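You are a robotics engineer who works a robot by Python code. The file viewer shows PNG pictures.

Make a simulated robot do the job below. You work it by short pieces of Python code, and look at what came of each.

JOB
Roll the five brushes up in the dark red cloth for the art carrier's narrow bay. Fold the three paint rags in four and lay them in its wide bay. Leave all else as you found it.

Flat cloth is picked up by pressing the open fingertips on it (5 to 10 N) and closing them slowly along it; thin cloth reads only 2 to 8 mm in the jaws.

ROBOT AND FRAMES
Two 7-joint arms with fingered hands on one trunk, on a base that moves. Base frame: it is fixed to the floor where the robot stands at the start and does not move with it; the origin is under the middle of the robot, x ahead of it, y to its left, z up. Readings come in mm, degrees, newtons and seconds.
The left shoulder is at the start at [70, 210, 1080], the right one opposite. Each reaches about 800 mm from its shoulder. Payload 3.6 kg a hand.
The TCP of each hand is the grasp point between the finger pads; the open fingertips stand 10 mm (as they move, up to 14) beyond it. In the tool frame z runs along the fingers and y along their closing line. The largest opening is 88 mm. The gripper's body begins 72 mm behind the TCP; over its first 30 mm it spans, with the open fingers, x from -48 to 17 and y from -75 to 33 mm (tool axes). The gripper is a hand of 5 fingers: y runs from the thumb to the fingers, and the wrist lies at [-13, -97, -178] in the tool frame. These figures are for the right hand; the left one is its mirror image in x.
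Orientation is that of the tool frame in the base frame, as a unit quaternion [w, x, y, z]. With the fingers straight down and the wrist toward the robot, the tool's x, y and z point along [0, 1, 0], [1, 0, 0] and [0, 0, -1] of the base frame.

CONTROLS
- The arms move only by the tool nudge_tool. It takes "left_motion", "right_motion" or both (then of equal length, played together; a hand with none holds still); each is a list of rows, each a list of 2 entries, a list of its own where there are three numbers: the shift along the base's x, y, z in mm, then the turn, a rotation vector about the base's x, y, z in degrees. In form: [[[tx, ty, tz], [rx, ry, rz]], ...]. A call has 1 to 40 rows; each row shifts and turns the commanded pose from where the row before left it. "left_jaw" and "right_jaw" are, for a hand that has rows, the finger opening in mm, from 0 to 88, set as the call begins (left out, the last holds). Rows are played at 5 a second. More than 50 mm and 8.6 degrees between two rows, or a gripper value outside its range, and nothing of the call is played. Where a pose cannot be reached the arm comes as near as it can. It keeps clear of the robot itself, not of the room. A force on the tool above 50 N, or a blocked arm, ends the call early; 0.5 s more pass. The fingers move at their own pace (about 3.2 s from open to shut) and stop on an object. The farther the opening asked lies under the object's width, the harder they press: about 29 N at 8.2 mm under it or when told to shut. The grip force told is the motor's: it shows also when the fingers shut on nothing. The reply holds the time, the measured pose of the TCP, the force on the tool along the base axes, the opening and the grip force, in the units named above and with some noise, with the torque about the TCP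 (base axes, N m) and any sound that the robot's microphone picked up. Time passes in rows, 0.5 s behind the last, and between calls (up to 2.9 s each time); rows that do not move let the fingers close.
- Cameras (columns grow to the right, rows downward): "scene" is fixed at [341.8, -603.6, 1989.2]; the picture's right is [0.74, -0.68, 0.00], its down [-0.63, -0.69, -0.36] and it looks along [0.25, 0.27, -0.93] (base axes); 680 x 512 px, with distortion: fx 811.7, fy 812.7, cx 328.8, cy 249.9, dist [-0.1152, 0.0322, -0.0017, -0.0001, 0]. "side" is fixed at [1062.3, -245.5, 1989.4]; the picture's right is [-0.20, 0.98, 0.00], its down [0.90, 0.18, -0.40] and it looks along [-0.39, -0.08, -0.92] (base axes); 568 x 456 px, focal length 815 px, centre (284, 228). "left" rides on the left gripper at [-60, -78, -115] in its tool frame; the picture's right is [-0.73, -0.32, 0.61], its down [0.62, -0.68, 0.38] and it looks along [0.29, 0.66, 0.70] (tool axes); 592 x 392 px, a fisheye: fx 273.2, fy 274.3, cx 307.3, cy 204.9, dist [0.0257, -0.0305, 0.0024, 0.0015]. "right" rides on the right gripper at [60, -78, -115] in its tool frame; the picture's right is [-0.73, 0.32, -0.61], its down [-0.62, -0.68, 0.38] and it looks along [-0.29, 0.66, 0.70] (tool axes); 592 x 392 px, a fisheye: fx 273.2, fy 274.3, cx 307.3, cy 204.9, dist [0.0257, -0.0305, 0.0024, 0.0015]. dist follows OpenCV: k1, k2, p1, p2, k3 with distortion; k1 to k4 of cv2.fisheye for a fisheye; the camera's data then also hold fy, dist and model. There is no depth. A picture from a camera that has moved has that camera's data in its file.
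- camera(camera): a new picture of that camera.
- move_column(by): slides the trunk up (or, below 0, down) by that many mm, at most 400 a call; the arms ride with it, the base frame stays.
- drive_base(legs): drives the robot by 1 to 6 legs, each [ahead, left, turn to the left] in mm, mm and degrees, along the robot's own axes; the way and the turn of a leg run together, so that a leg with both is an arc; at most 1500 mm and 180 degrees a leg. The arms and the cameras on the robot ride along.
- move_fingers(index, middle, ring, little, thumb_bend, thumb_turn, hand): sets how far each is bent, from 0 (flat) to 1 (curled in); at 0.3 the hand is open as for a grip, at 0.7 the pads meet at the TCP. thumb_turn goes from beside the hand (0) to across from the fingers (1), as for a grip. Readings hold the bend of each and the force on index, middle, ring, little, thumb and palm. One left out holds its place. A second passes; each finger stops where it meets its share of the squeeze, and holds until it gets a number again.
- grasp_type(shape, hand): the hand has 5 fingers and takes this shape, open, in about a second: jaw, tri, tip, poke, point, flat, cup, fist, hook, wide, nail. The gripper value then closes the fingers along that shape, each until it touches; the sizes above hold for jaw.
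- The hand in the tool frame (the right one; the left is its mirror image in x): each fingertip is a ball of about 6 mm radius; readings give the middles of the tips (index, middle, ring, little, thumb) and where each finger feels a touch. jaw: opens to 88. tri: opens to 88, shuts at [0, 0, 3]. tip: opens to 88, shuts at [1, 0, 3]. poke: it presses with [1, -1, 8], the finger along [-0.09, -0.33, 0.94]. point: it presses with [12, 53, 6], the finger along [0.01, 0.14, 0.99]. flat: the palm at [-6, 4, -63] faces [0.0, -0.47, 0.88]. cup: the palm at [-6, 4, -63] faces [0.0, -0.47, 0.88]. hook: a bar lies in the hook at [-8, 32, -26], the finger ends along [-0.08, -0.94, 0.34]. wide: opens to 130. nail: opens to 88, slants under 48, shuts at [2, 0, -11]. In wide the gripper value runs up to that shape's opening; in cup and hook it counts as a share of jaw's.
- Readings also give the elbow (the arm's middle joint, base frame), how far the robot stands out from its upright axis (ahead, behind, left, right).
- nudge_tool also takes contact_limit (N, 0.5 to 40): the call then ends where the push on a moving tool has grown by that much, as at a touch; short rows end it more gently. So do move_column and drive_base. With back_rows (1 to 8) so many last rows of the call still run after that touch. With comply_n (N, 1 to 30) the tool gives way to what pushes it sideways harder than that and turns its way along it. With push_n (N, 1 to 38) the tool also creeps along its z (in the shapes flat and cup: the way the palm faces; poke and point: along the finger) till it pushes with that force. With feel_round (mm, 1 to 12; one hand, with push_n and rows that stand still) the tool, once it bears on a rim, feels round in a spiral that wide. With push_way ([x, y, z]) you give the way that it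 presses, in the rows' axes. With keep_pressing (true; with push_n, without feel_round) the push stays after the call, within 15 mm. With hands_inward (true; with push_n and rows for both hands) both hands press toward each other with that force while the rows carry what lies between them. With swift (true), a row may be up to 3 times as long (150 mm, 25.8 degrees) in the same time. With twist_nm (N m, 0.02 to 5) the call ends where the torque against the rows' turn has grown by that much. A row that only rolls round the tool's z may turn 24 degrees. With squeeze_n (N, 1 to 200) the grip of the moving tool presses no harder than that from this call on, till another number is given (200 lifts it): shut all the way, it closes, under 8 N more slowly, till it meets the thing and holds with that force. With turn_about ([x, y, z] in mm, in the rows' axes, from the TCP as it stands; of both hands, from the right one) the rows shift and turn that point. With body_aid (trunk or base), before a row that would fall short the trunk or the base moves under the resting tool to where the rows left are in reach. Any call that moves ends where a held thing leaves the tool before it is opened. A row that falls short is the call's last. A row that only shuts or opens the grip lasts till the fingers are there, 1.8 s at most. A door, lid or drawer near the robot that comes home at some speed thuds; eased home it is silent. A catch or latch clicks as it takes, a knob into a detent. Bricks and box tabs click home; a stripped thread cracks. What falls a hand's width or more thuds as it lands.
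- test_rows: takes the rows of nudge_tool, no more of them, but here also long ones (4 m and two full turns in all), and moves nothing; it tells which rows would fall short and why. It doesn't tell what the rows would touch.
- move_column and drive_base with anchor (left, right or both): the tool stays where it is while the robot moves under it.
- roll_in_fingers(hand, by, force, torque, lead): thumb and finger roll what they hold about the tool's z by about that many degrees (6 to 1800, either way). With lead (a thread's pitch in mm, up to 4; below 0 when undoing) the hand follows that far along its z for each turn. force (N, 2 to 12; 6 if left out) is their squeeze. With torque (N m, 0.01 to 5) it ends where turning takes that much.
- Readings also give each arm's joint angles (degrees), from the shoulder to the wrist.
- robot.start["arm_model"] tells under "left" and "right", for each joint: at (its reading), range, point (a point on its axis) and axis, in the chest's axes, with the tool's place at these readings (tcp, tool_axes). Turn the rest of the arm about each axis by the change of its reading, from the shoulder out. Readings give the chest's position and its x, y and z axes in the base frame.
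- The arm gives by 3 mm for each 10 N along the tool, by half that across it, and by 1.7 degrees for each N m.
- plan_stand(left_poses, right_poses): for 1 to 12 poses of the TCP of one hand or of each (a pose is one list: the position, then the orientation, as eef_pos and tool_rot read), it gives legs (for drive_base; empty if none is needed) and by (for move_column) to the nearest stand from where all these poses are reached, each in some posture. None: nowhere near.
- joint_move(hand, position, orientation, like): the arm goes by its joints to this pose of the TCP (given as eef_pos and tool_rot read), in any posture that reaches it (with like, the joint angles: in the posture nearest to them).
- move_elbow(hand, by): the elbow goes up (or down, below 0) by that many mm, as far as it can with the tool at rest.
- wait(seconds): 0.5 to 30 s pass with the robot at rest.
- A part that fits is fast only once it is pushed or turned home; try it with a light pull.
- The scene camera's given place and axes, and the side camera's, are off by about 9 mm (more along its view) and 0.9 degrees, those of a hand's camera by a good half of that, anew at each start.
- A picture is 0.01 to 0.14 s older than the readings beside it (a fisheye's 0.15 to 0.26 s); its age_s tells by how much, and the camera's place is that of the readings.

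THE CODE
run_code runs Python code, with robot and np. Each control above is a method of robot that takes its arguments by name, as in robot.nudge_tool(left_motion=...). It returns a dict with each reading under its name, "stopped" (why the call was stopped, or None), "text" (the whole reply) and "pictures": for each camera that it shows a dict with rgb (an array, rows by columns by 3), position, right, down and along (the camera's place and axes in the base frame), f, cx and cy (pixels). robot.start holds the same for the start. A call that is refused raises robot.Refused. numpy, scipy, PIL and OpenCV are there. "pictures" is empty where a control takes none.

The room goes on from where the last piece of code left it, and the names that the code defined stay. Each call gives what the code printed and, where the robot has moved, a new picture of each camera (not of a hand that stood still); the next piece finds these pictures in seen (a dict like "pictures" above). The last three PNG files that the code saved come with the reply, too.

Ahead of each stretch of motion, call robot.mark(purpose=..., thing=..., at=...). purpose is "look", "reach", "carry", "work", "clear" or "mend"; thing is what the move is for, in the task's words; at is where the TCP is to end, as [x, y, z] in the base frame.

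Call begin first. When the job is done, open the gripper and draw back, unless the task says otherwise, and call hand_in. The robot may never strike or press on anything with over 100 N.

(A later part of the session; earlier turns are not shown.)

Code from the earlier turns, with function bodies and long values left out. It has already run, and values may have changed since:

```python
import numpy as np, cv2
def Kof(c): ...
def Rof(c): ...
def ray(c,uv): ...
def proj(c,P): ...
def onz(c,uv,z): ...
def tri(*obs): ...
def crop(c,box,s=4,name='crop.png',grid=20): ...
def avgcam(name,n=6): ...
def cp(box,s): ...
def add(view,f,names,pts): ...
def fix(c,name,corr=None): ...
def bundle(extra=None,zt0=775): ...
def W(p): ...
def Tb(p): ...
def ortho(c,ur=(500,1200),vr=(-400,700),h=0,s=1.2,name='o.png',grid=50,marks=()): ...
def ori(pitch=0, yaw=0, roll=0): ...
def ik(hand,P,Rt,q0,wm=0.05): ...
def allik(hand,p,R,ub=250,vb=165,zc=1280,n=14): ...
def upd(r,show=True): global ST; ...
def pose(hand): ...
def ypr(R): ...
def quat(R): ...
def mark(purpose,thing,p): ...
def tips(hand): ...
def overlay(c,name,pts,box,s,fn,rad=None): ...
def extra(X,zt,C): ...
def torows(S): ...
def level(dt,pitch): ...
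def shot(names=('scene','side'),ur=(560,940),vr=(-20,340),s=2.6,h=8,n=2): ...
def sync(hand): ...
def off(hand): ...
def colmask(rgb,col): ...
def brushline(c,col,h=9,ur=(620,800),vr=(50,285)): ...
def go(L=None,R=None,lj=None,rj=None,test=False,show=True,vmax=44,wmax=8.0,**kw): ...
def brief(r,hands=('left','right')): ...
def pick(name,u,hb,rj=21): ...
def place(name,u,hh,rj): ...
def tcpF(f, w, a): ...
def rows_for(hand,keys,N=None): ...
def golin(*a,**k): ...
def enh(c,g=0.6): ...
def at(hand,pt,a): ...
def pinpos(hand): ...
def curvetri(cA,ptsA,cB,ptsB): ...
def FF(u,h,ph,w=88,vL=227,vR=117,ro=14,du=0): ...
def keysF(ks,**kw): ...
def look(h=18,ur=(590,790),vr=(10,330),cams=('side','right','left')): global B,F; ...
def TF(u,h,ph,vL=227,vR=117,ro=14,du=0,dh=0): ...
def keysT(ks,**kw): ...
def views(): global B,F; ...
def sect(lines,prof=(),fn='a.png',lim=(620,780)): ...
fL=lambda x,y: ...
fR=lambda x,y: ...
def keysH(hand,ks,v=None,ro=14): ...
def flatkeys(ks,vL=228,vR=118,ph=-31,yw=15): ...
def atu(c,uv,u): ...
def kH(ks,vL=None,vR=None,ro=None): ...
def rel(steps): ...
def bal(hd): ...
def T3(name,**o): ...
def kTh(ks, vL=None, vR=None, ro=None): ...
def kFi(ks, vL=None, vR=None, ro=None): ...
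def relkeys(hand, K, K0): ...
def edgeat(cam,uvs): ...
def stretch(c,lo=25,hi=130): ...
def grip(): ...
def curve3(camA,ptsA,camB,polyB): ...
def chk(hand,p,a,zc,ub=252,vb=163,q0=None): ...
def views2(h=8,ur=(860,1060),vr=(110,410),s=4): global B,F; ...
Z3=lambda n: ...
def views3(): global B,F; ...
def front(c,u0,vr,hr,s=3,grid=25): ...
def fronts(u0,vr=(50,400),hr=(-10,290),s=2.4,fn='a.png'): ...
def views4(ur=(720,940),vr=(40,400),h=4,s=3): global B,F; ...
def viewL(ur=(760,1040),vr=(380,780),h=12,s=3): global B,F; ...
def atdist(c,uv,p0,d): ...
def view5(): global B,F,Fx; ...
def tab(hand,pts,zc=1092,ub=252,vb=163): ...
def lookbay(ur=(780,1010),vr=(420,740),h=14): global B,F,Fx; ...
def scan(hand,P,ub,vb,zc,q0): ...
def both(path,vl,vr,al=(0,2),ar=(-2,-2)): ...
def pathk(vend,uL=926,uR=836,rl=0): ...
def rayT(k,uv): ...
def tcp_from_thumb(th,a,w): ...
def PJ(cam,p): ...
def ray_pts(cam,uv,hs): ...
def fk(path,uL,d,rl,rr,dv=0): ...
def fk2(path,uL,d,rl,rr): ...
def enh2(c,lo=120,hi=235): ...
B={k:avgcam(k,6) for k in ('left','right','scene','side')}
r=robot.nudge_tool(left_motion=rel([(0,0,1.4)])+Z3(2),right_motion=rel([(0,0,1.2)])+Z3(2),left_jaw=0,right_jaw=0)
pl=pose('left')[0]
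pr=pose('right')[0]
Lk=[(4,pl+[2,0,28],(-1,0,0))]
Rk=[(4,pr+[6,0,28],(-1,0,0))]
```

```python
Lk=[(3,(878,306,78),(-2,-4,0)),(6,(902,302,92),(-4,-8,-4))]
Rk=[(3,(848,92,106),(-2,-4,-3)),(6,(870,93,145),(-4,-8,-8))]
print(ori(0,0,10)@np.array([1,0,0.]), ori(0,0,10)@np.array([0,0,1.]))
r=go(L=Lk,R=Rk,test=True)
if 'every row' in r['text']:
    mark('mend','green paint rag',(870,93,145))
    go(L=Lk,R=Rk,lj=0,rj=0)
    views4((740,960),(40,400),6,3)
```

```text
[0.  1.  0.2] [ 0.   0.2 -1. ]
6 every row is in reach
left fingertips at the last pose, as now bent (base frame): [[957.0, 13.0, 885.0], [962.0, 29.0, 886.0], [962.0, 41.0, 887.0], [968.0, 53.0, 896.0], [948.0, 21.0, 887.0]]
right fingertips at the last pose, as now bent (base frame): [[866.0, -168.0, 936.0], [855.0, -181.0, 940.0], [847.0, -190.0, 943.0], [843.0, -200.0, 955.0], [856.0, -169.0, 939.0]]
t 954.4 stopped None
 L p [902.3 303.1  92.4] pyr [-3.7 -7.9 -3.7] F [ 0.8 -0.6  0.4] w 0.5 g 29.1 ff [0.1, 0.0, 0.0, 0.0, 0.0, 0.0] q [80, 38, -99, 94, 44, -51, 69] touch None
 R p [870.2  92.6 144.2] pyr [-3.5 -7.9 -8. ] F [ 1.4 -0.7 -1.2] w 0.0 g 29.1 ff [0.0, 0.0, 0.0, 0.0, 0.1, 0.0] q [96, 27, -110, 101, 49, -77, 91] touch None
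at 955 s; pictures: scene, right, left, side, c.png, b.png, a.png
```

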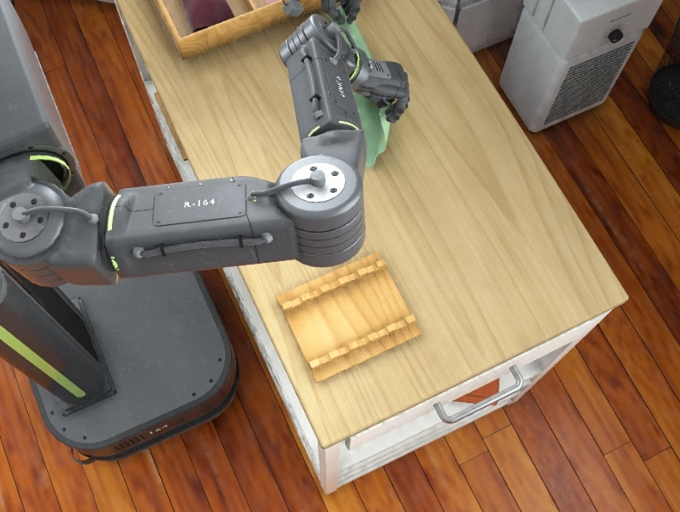

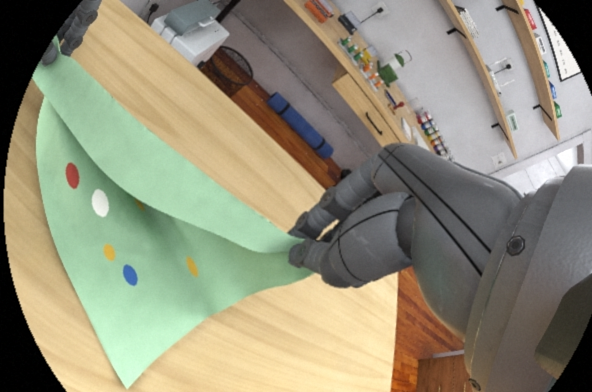

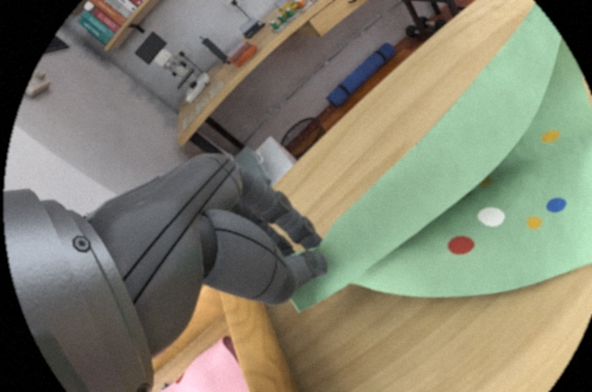

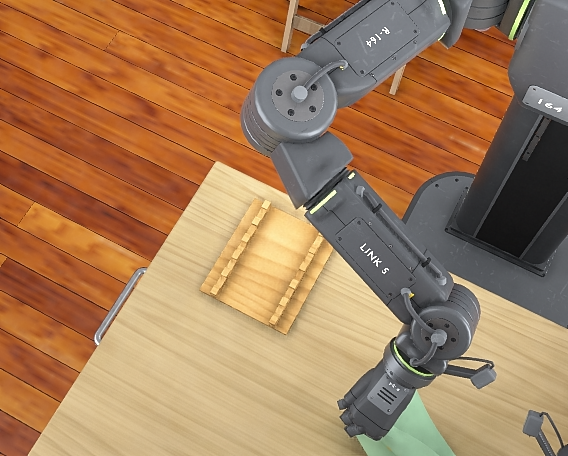

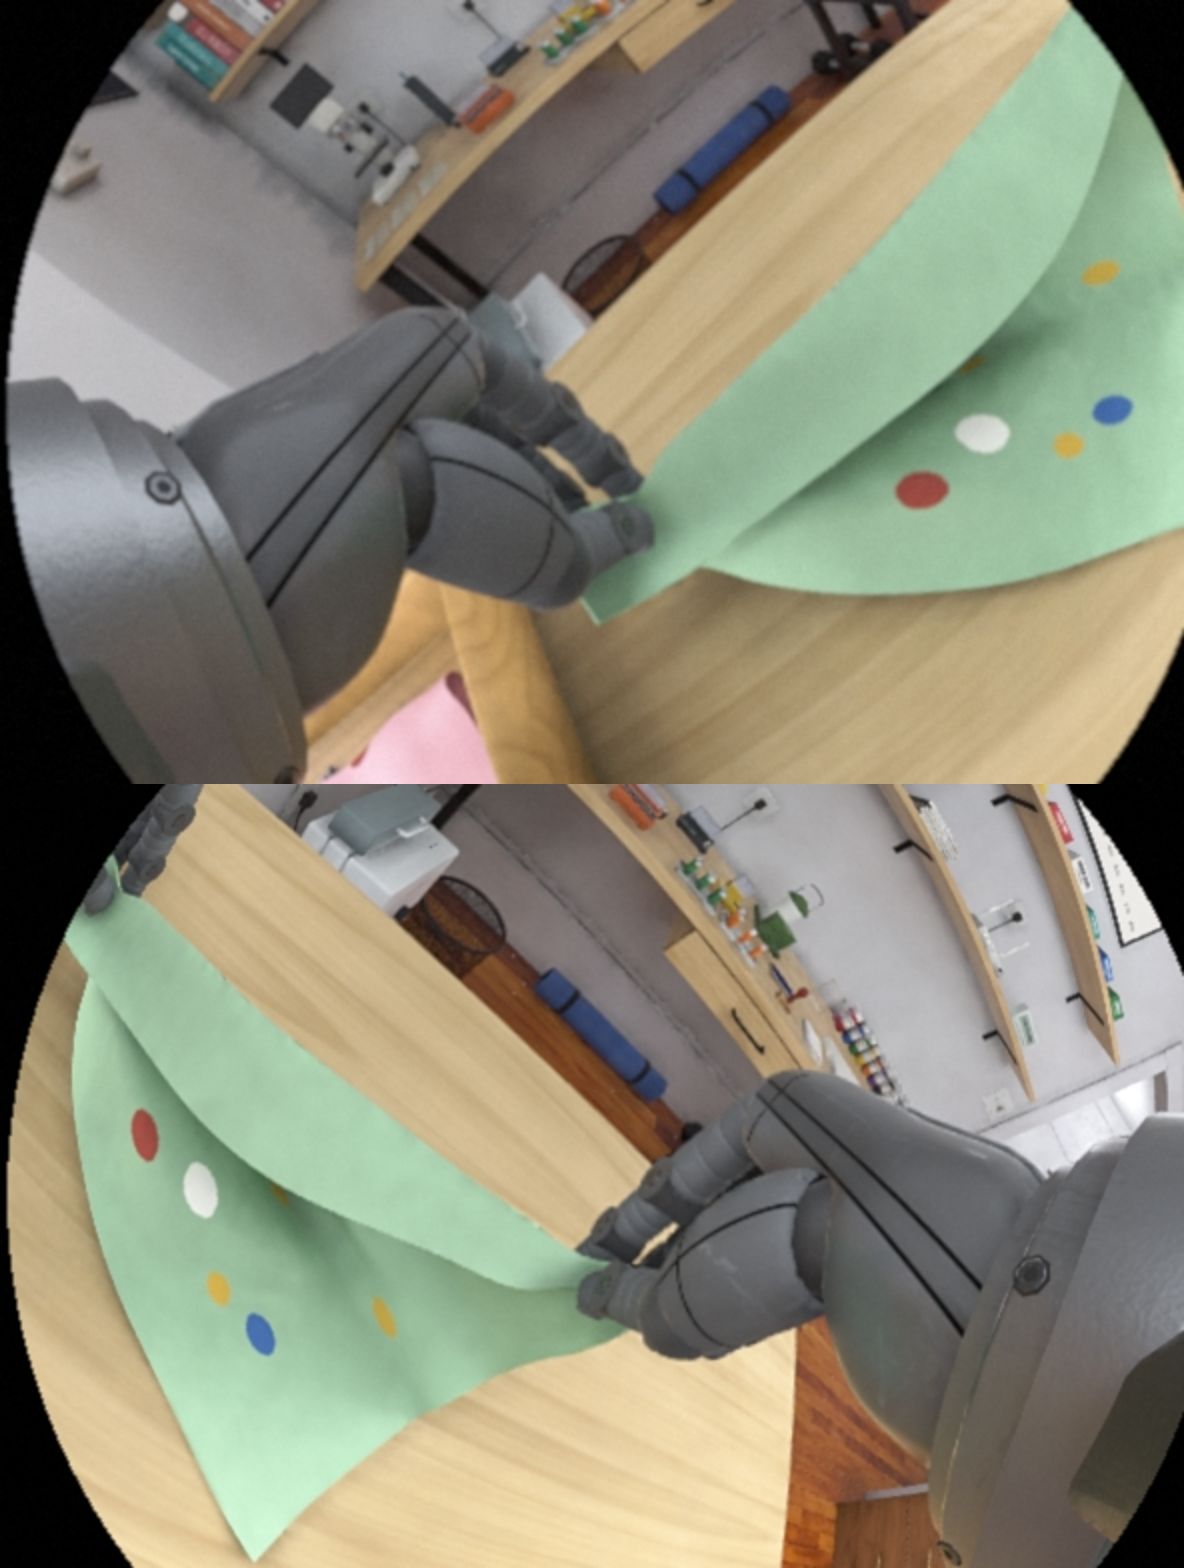

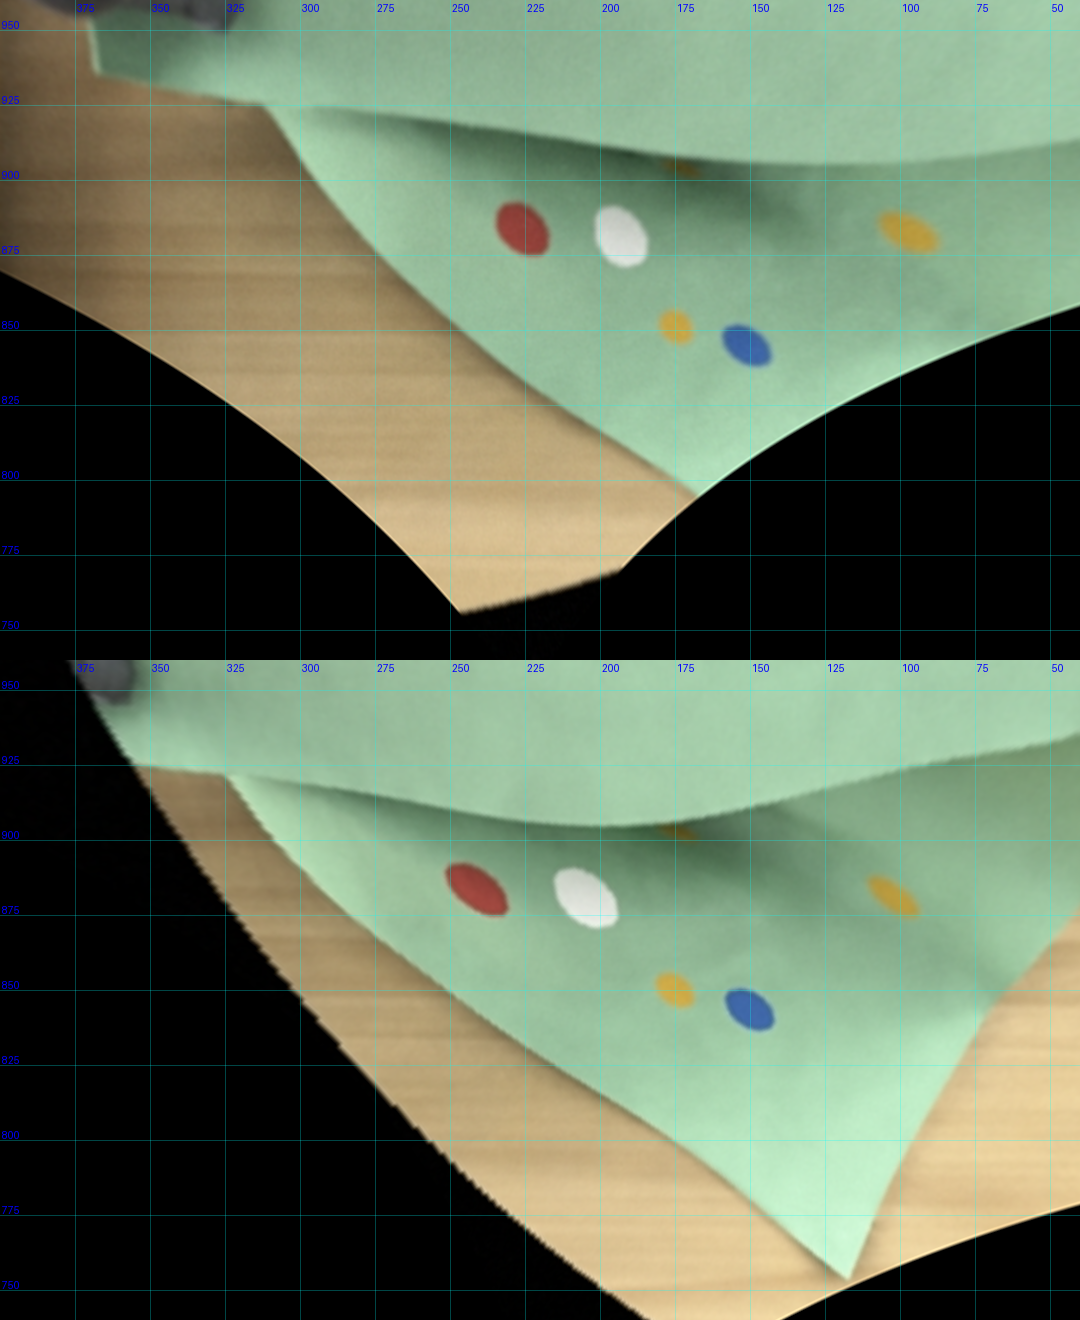

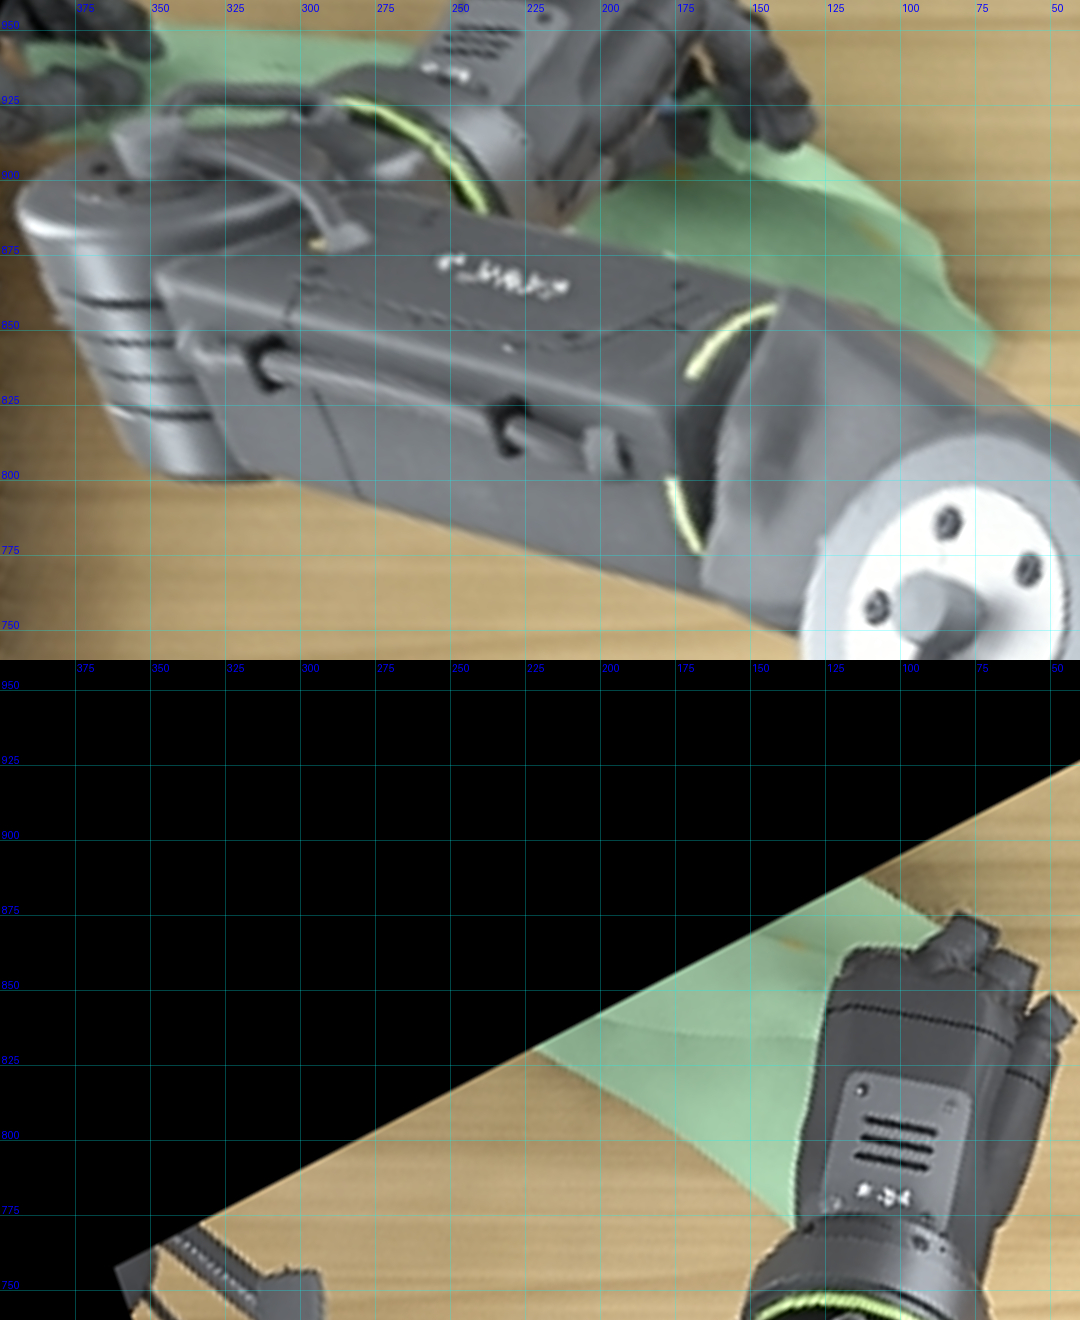

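```python
Lk=[(5,(912,280,90),(-4,-4,-4))]
Rk=[(5,(930,70,138),(-2,-2,-8))]
r=go(L=Lk,R=Rk,test=True)
if 'every row' in r['text']:
    mark('mend','green paint rag',(930,70,138))
    go(L=Lk,R=Rk,lj=0,rj=0)
    views4((740,990),(10,370),6,3)
```

```text
5 every row is in reach
left fingertips at the last pose, as now bent (base frame): [[960.0, -11.0, 883.0], [963.0, 6.0, 884.0], [963.0, 18.0, 885.0], [969.0, 31.0, 894.0], [951.0, -3.0, 885.0]]
right fingertips at the last pose, as now bent (base frame): [[916.0, -207.0, 929.0], [906.0, -221.0, 933.0], [900.0, -231.0, 936.0], [897.0, -241.0, 948.0], [906.0, -209.0, 932.0]]
t 956.1 stopped None
 L p [912.  281.1  90.6] pyr [-3.9 -4.2 -3.9] F [0.4 0.1 0.8] w 0.5 g 28.7 ff [0.0, 0.0, 0.0, 0.0, 0.1, 0.0] q [79, 33, -98, 91, 42, -54, 74] touch None
 R p [930.4  69.4 137.6] pyr [-1.8 -1.9 -8. ] F [ 0.3 -1.  -0.9] w 0.0 g 28.8 ff [0.0, 0.0, 0.1, 0.0, 0.0, 0.0] q [96, 26, -113, 86, 54, -62, 75] touch None
at 956 s; pictures: scene, right, left, side, c.png, b.png, a.png
```

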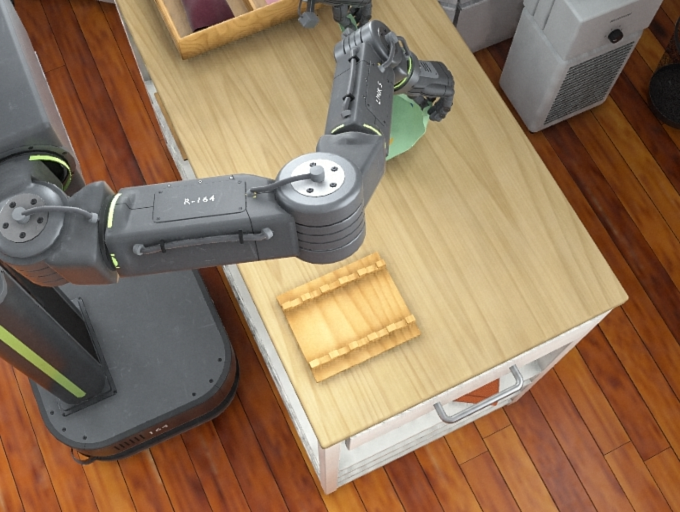

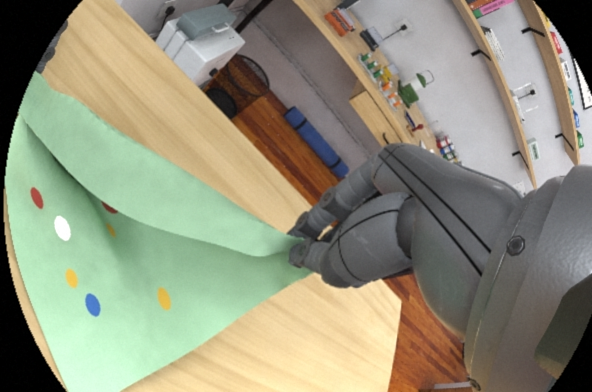

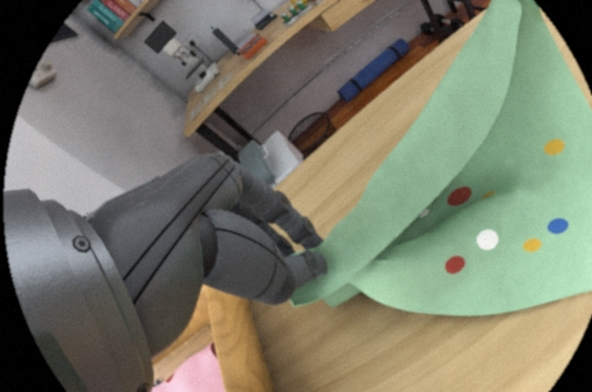

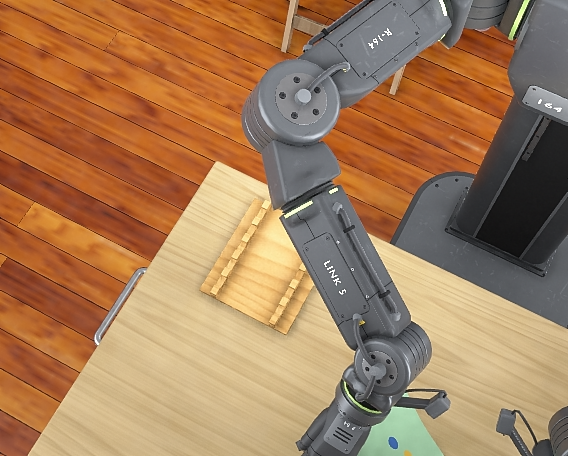

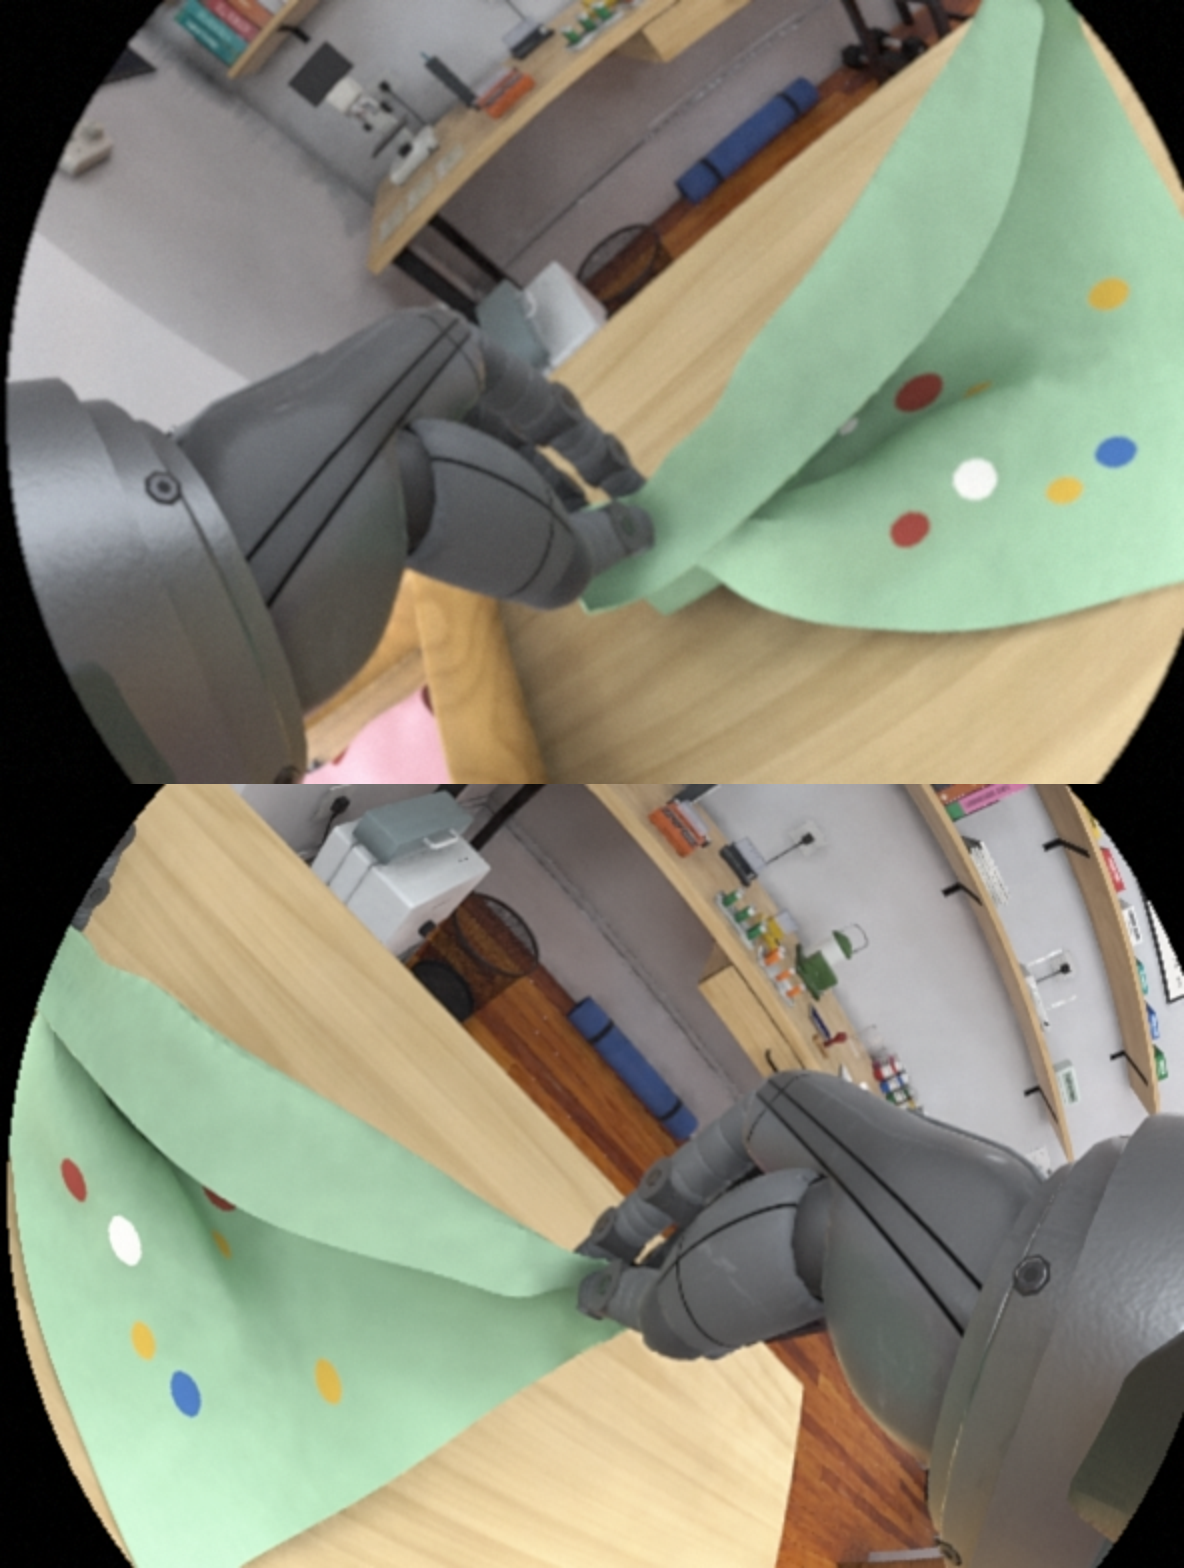

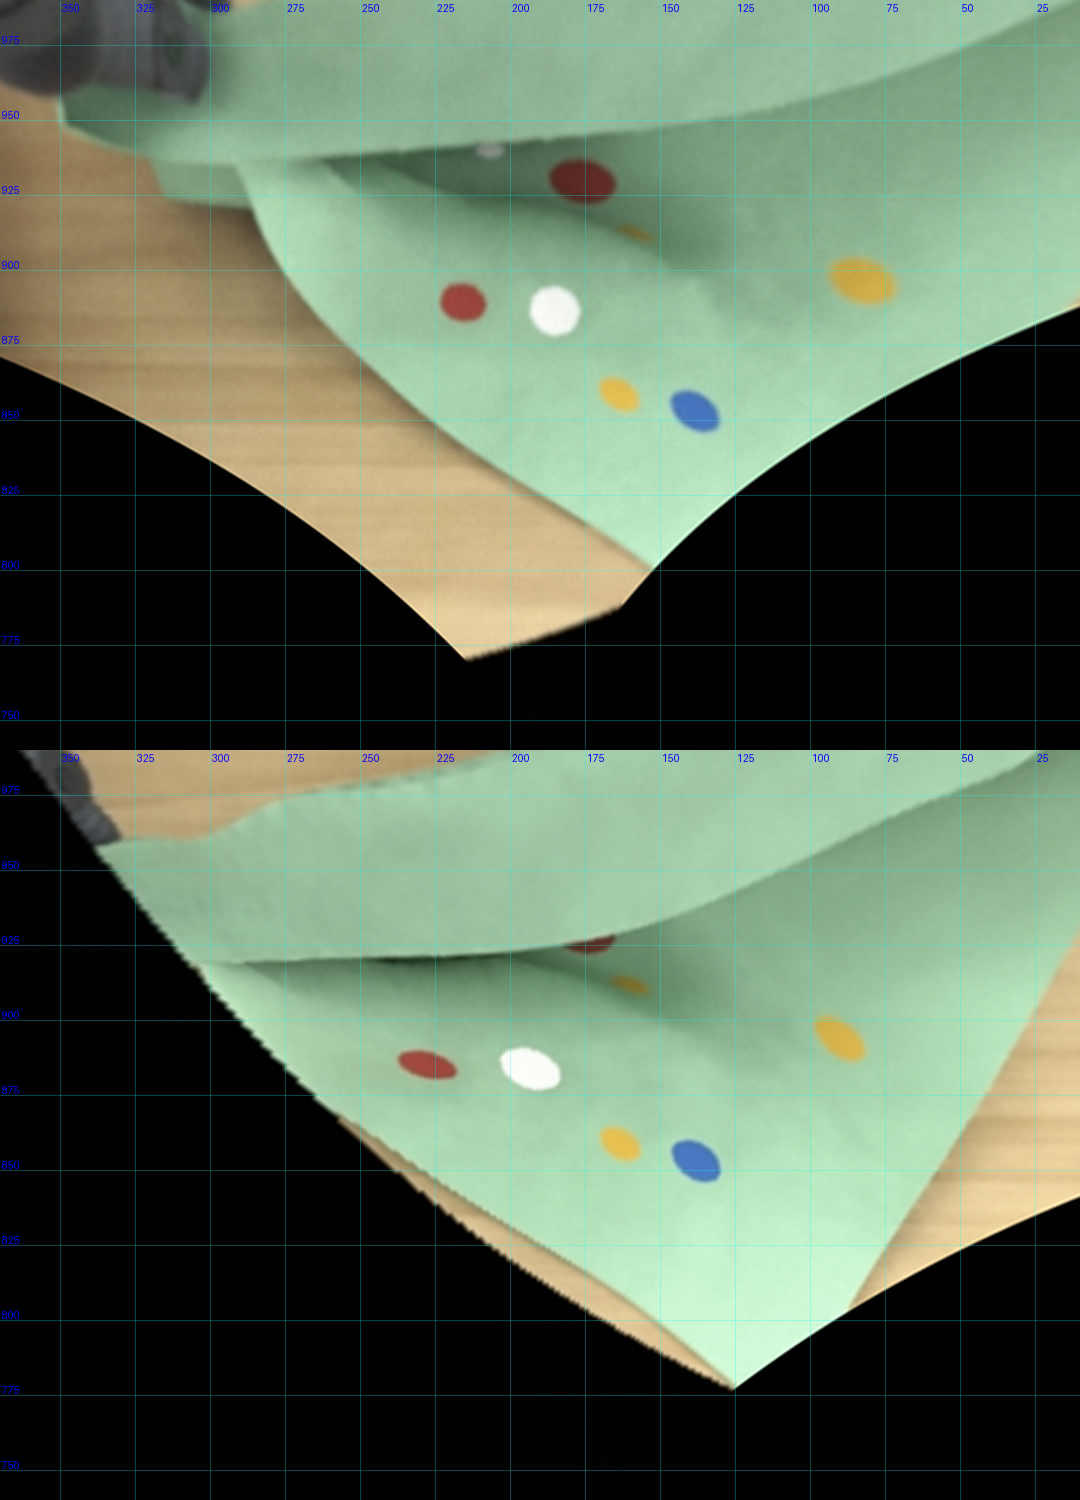

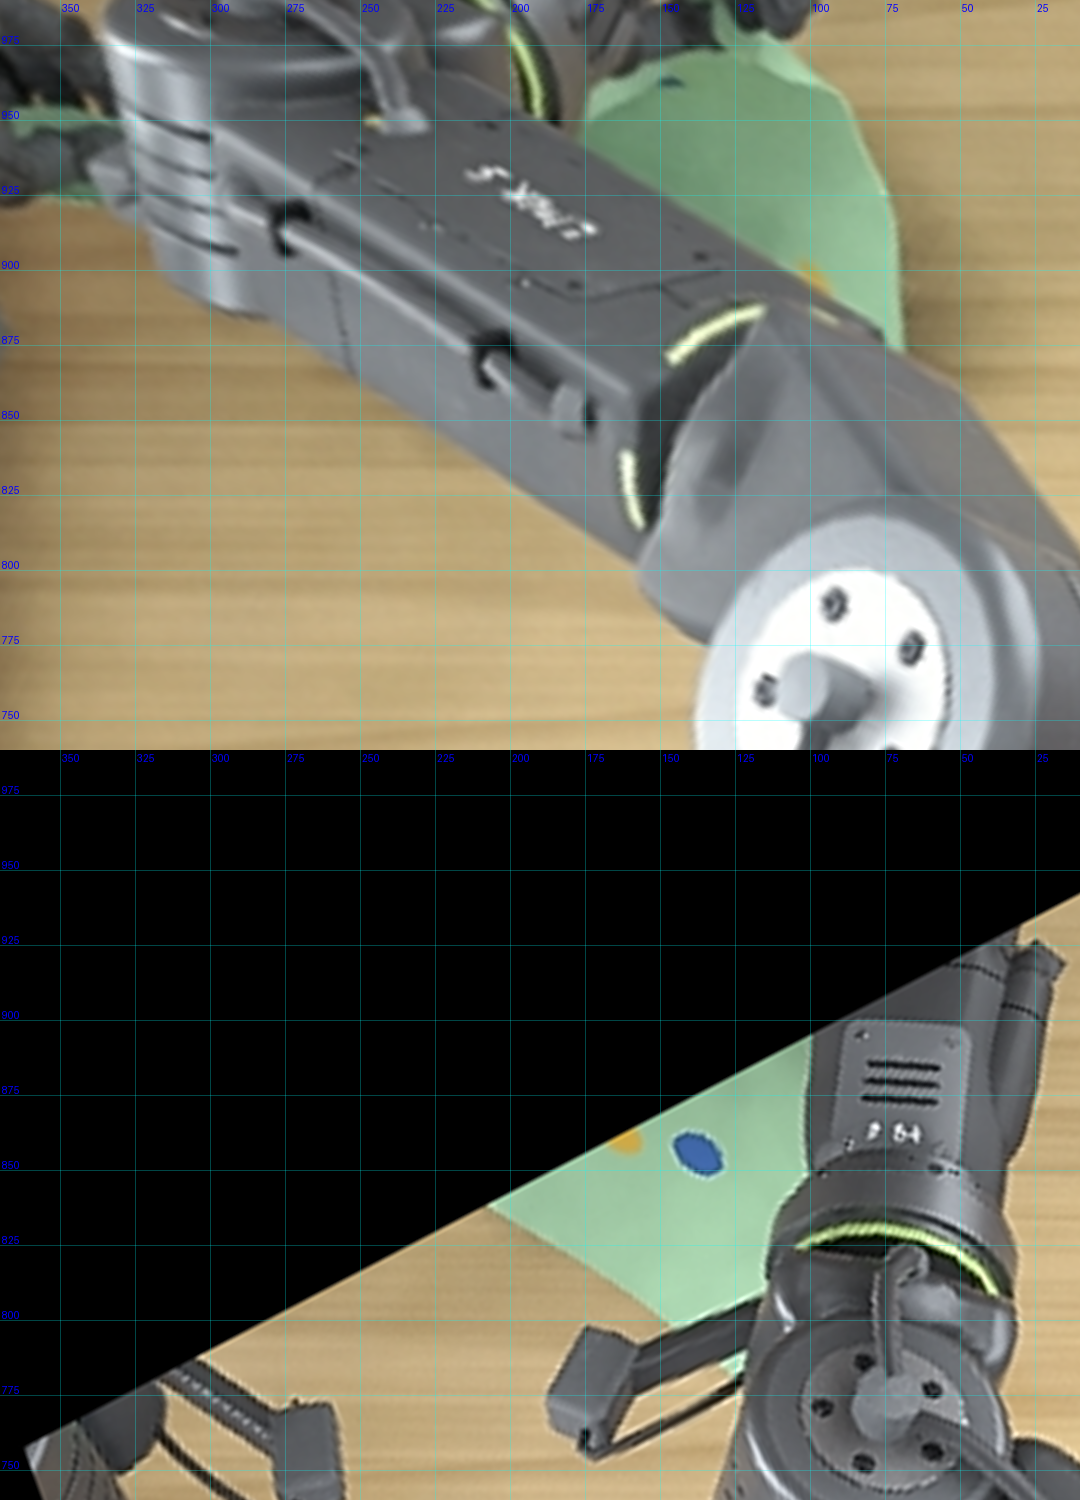

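```python
Lk=[(3,(885,298,72),(-6,-2,-3)),(6,(858,312,46),(-8,0,-2))]
Rk=[(3,(937,93,114),(-2,3,-6)),(6,(918,113,98),(-6,5,-6))]
r=go(L=Lk,R=Rk,test=True)
if 'every row' in r['text']:
    mark('work','green paint rag',(858,312,46))
    go(L=Lk,R=Rk,lj=0,rj=0)
    views4((740,990),(10,370),6,3)
```

```text
6 every row is in reach
left fingertips at the last pose, as now bent (base frame): [[919.0, 36.0, 840.0], [921.0, 53.0, 841.0], [919.0, 65.0, 842.0], [924.0, 78.0, 852.0], [909.0, 43.0, 841.0]]
right fingertips at the last pose, as now bent (base frame): [[917.0, -161.0, 889.0], [909.0, -177.0, 893.0], [903.0, -187.0, 896.0], [901.0, -198.0, 907.0], [908.0, -165.0, 892.0]]
t 957.9 stopped None
 L p [858.4 312.7  46.6] pyr [-7.8 -0.1 -1.9] F [1.3 0.2 1.1] w 0.5 g 29.4 ff [0.0, 0.1, 0.1, 0.0, 0.0, 0.0] q [72, 40, -100, 104, 23, -60, 88] touch None
 R p [917.8 112.8  97.4] pyr [-5.7  5.1 -6.1] F [ 1.4 -1.2 -0.9] w 0.0 g 28.9 ff [0.0, 0.0, 0.0, 0.0, 0.0, 0.1] q [90, 24, -113, 89, 43, -58, 81] touch None
at 958 s; pictures: scene, right, left, side, c.png, b.png, a.png
```

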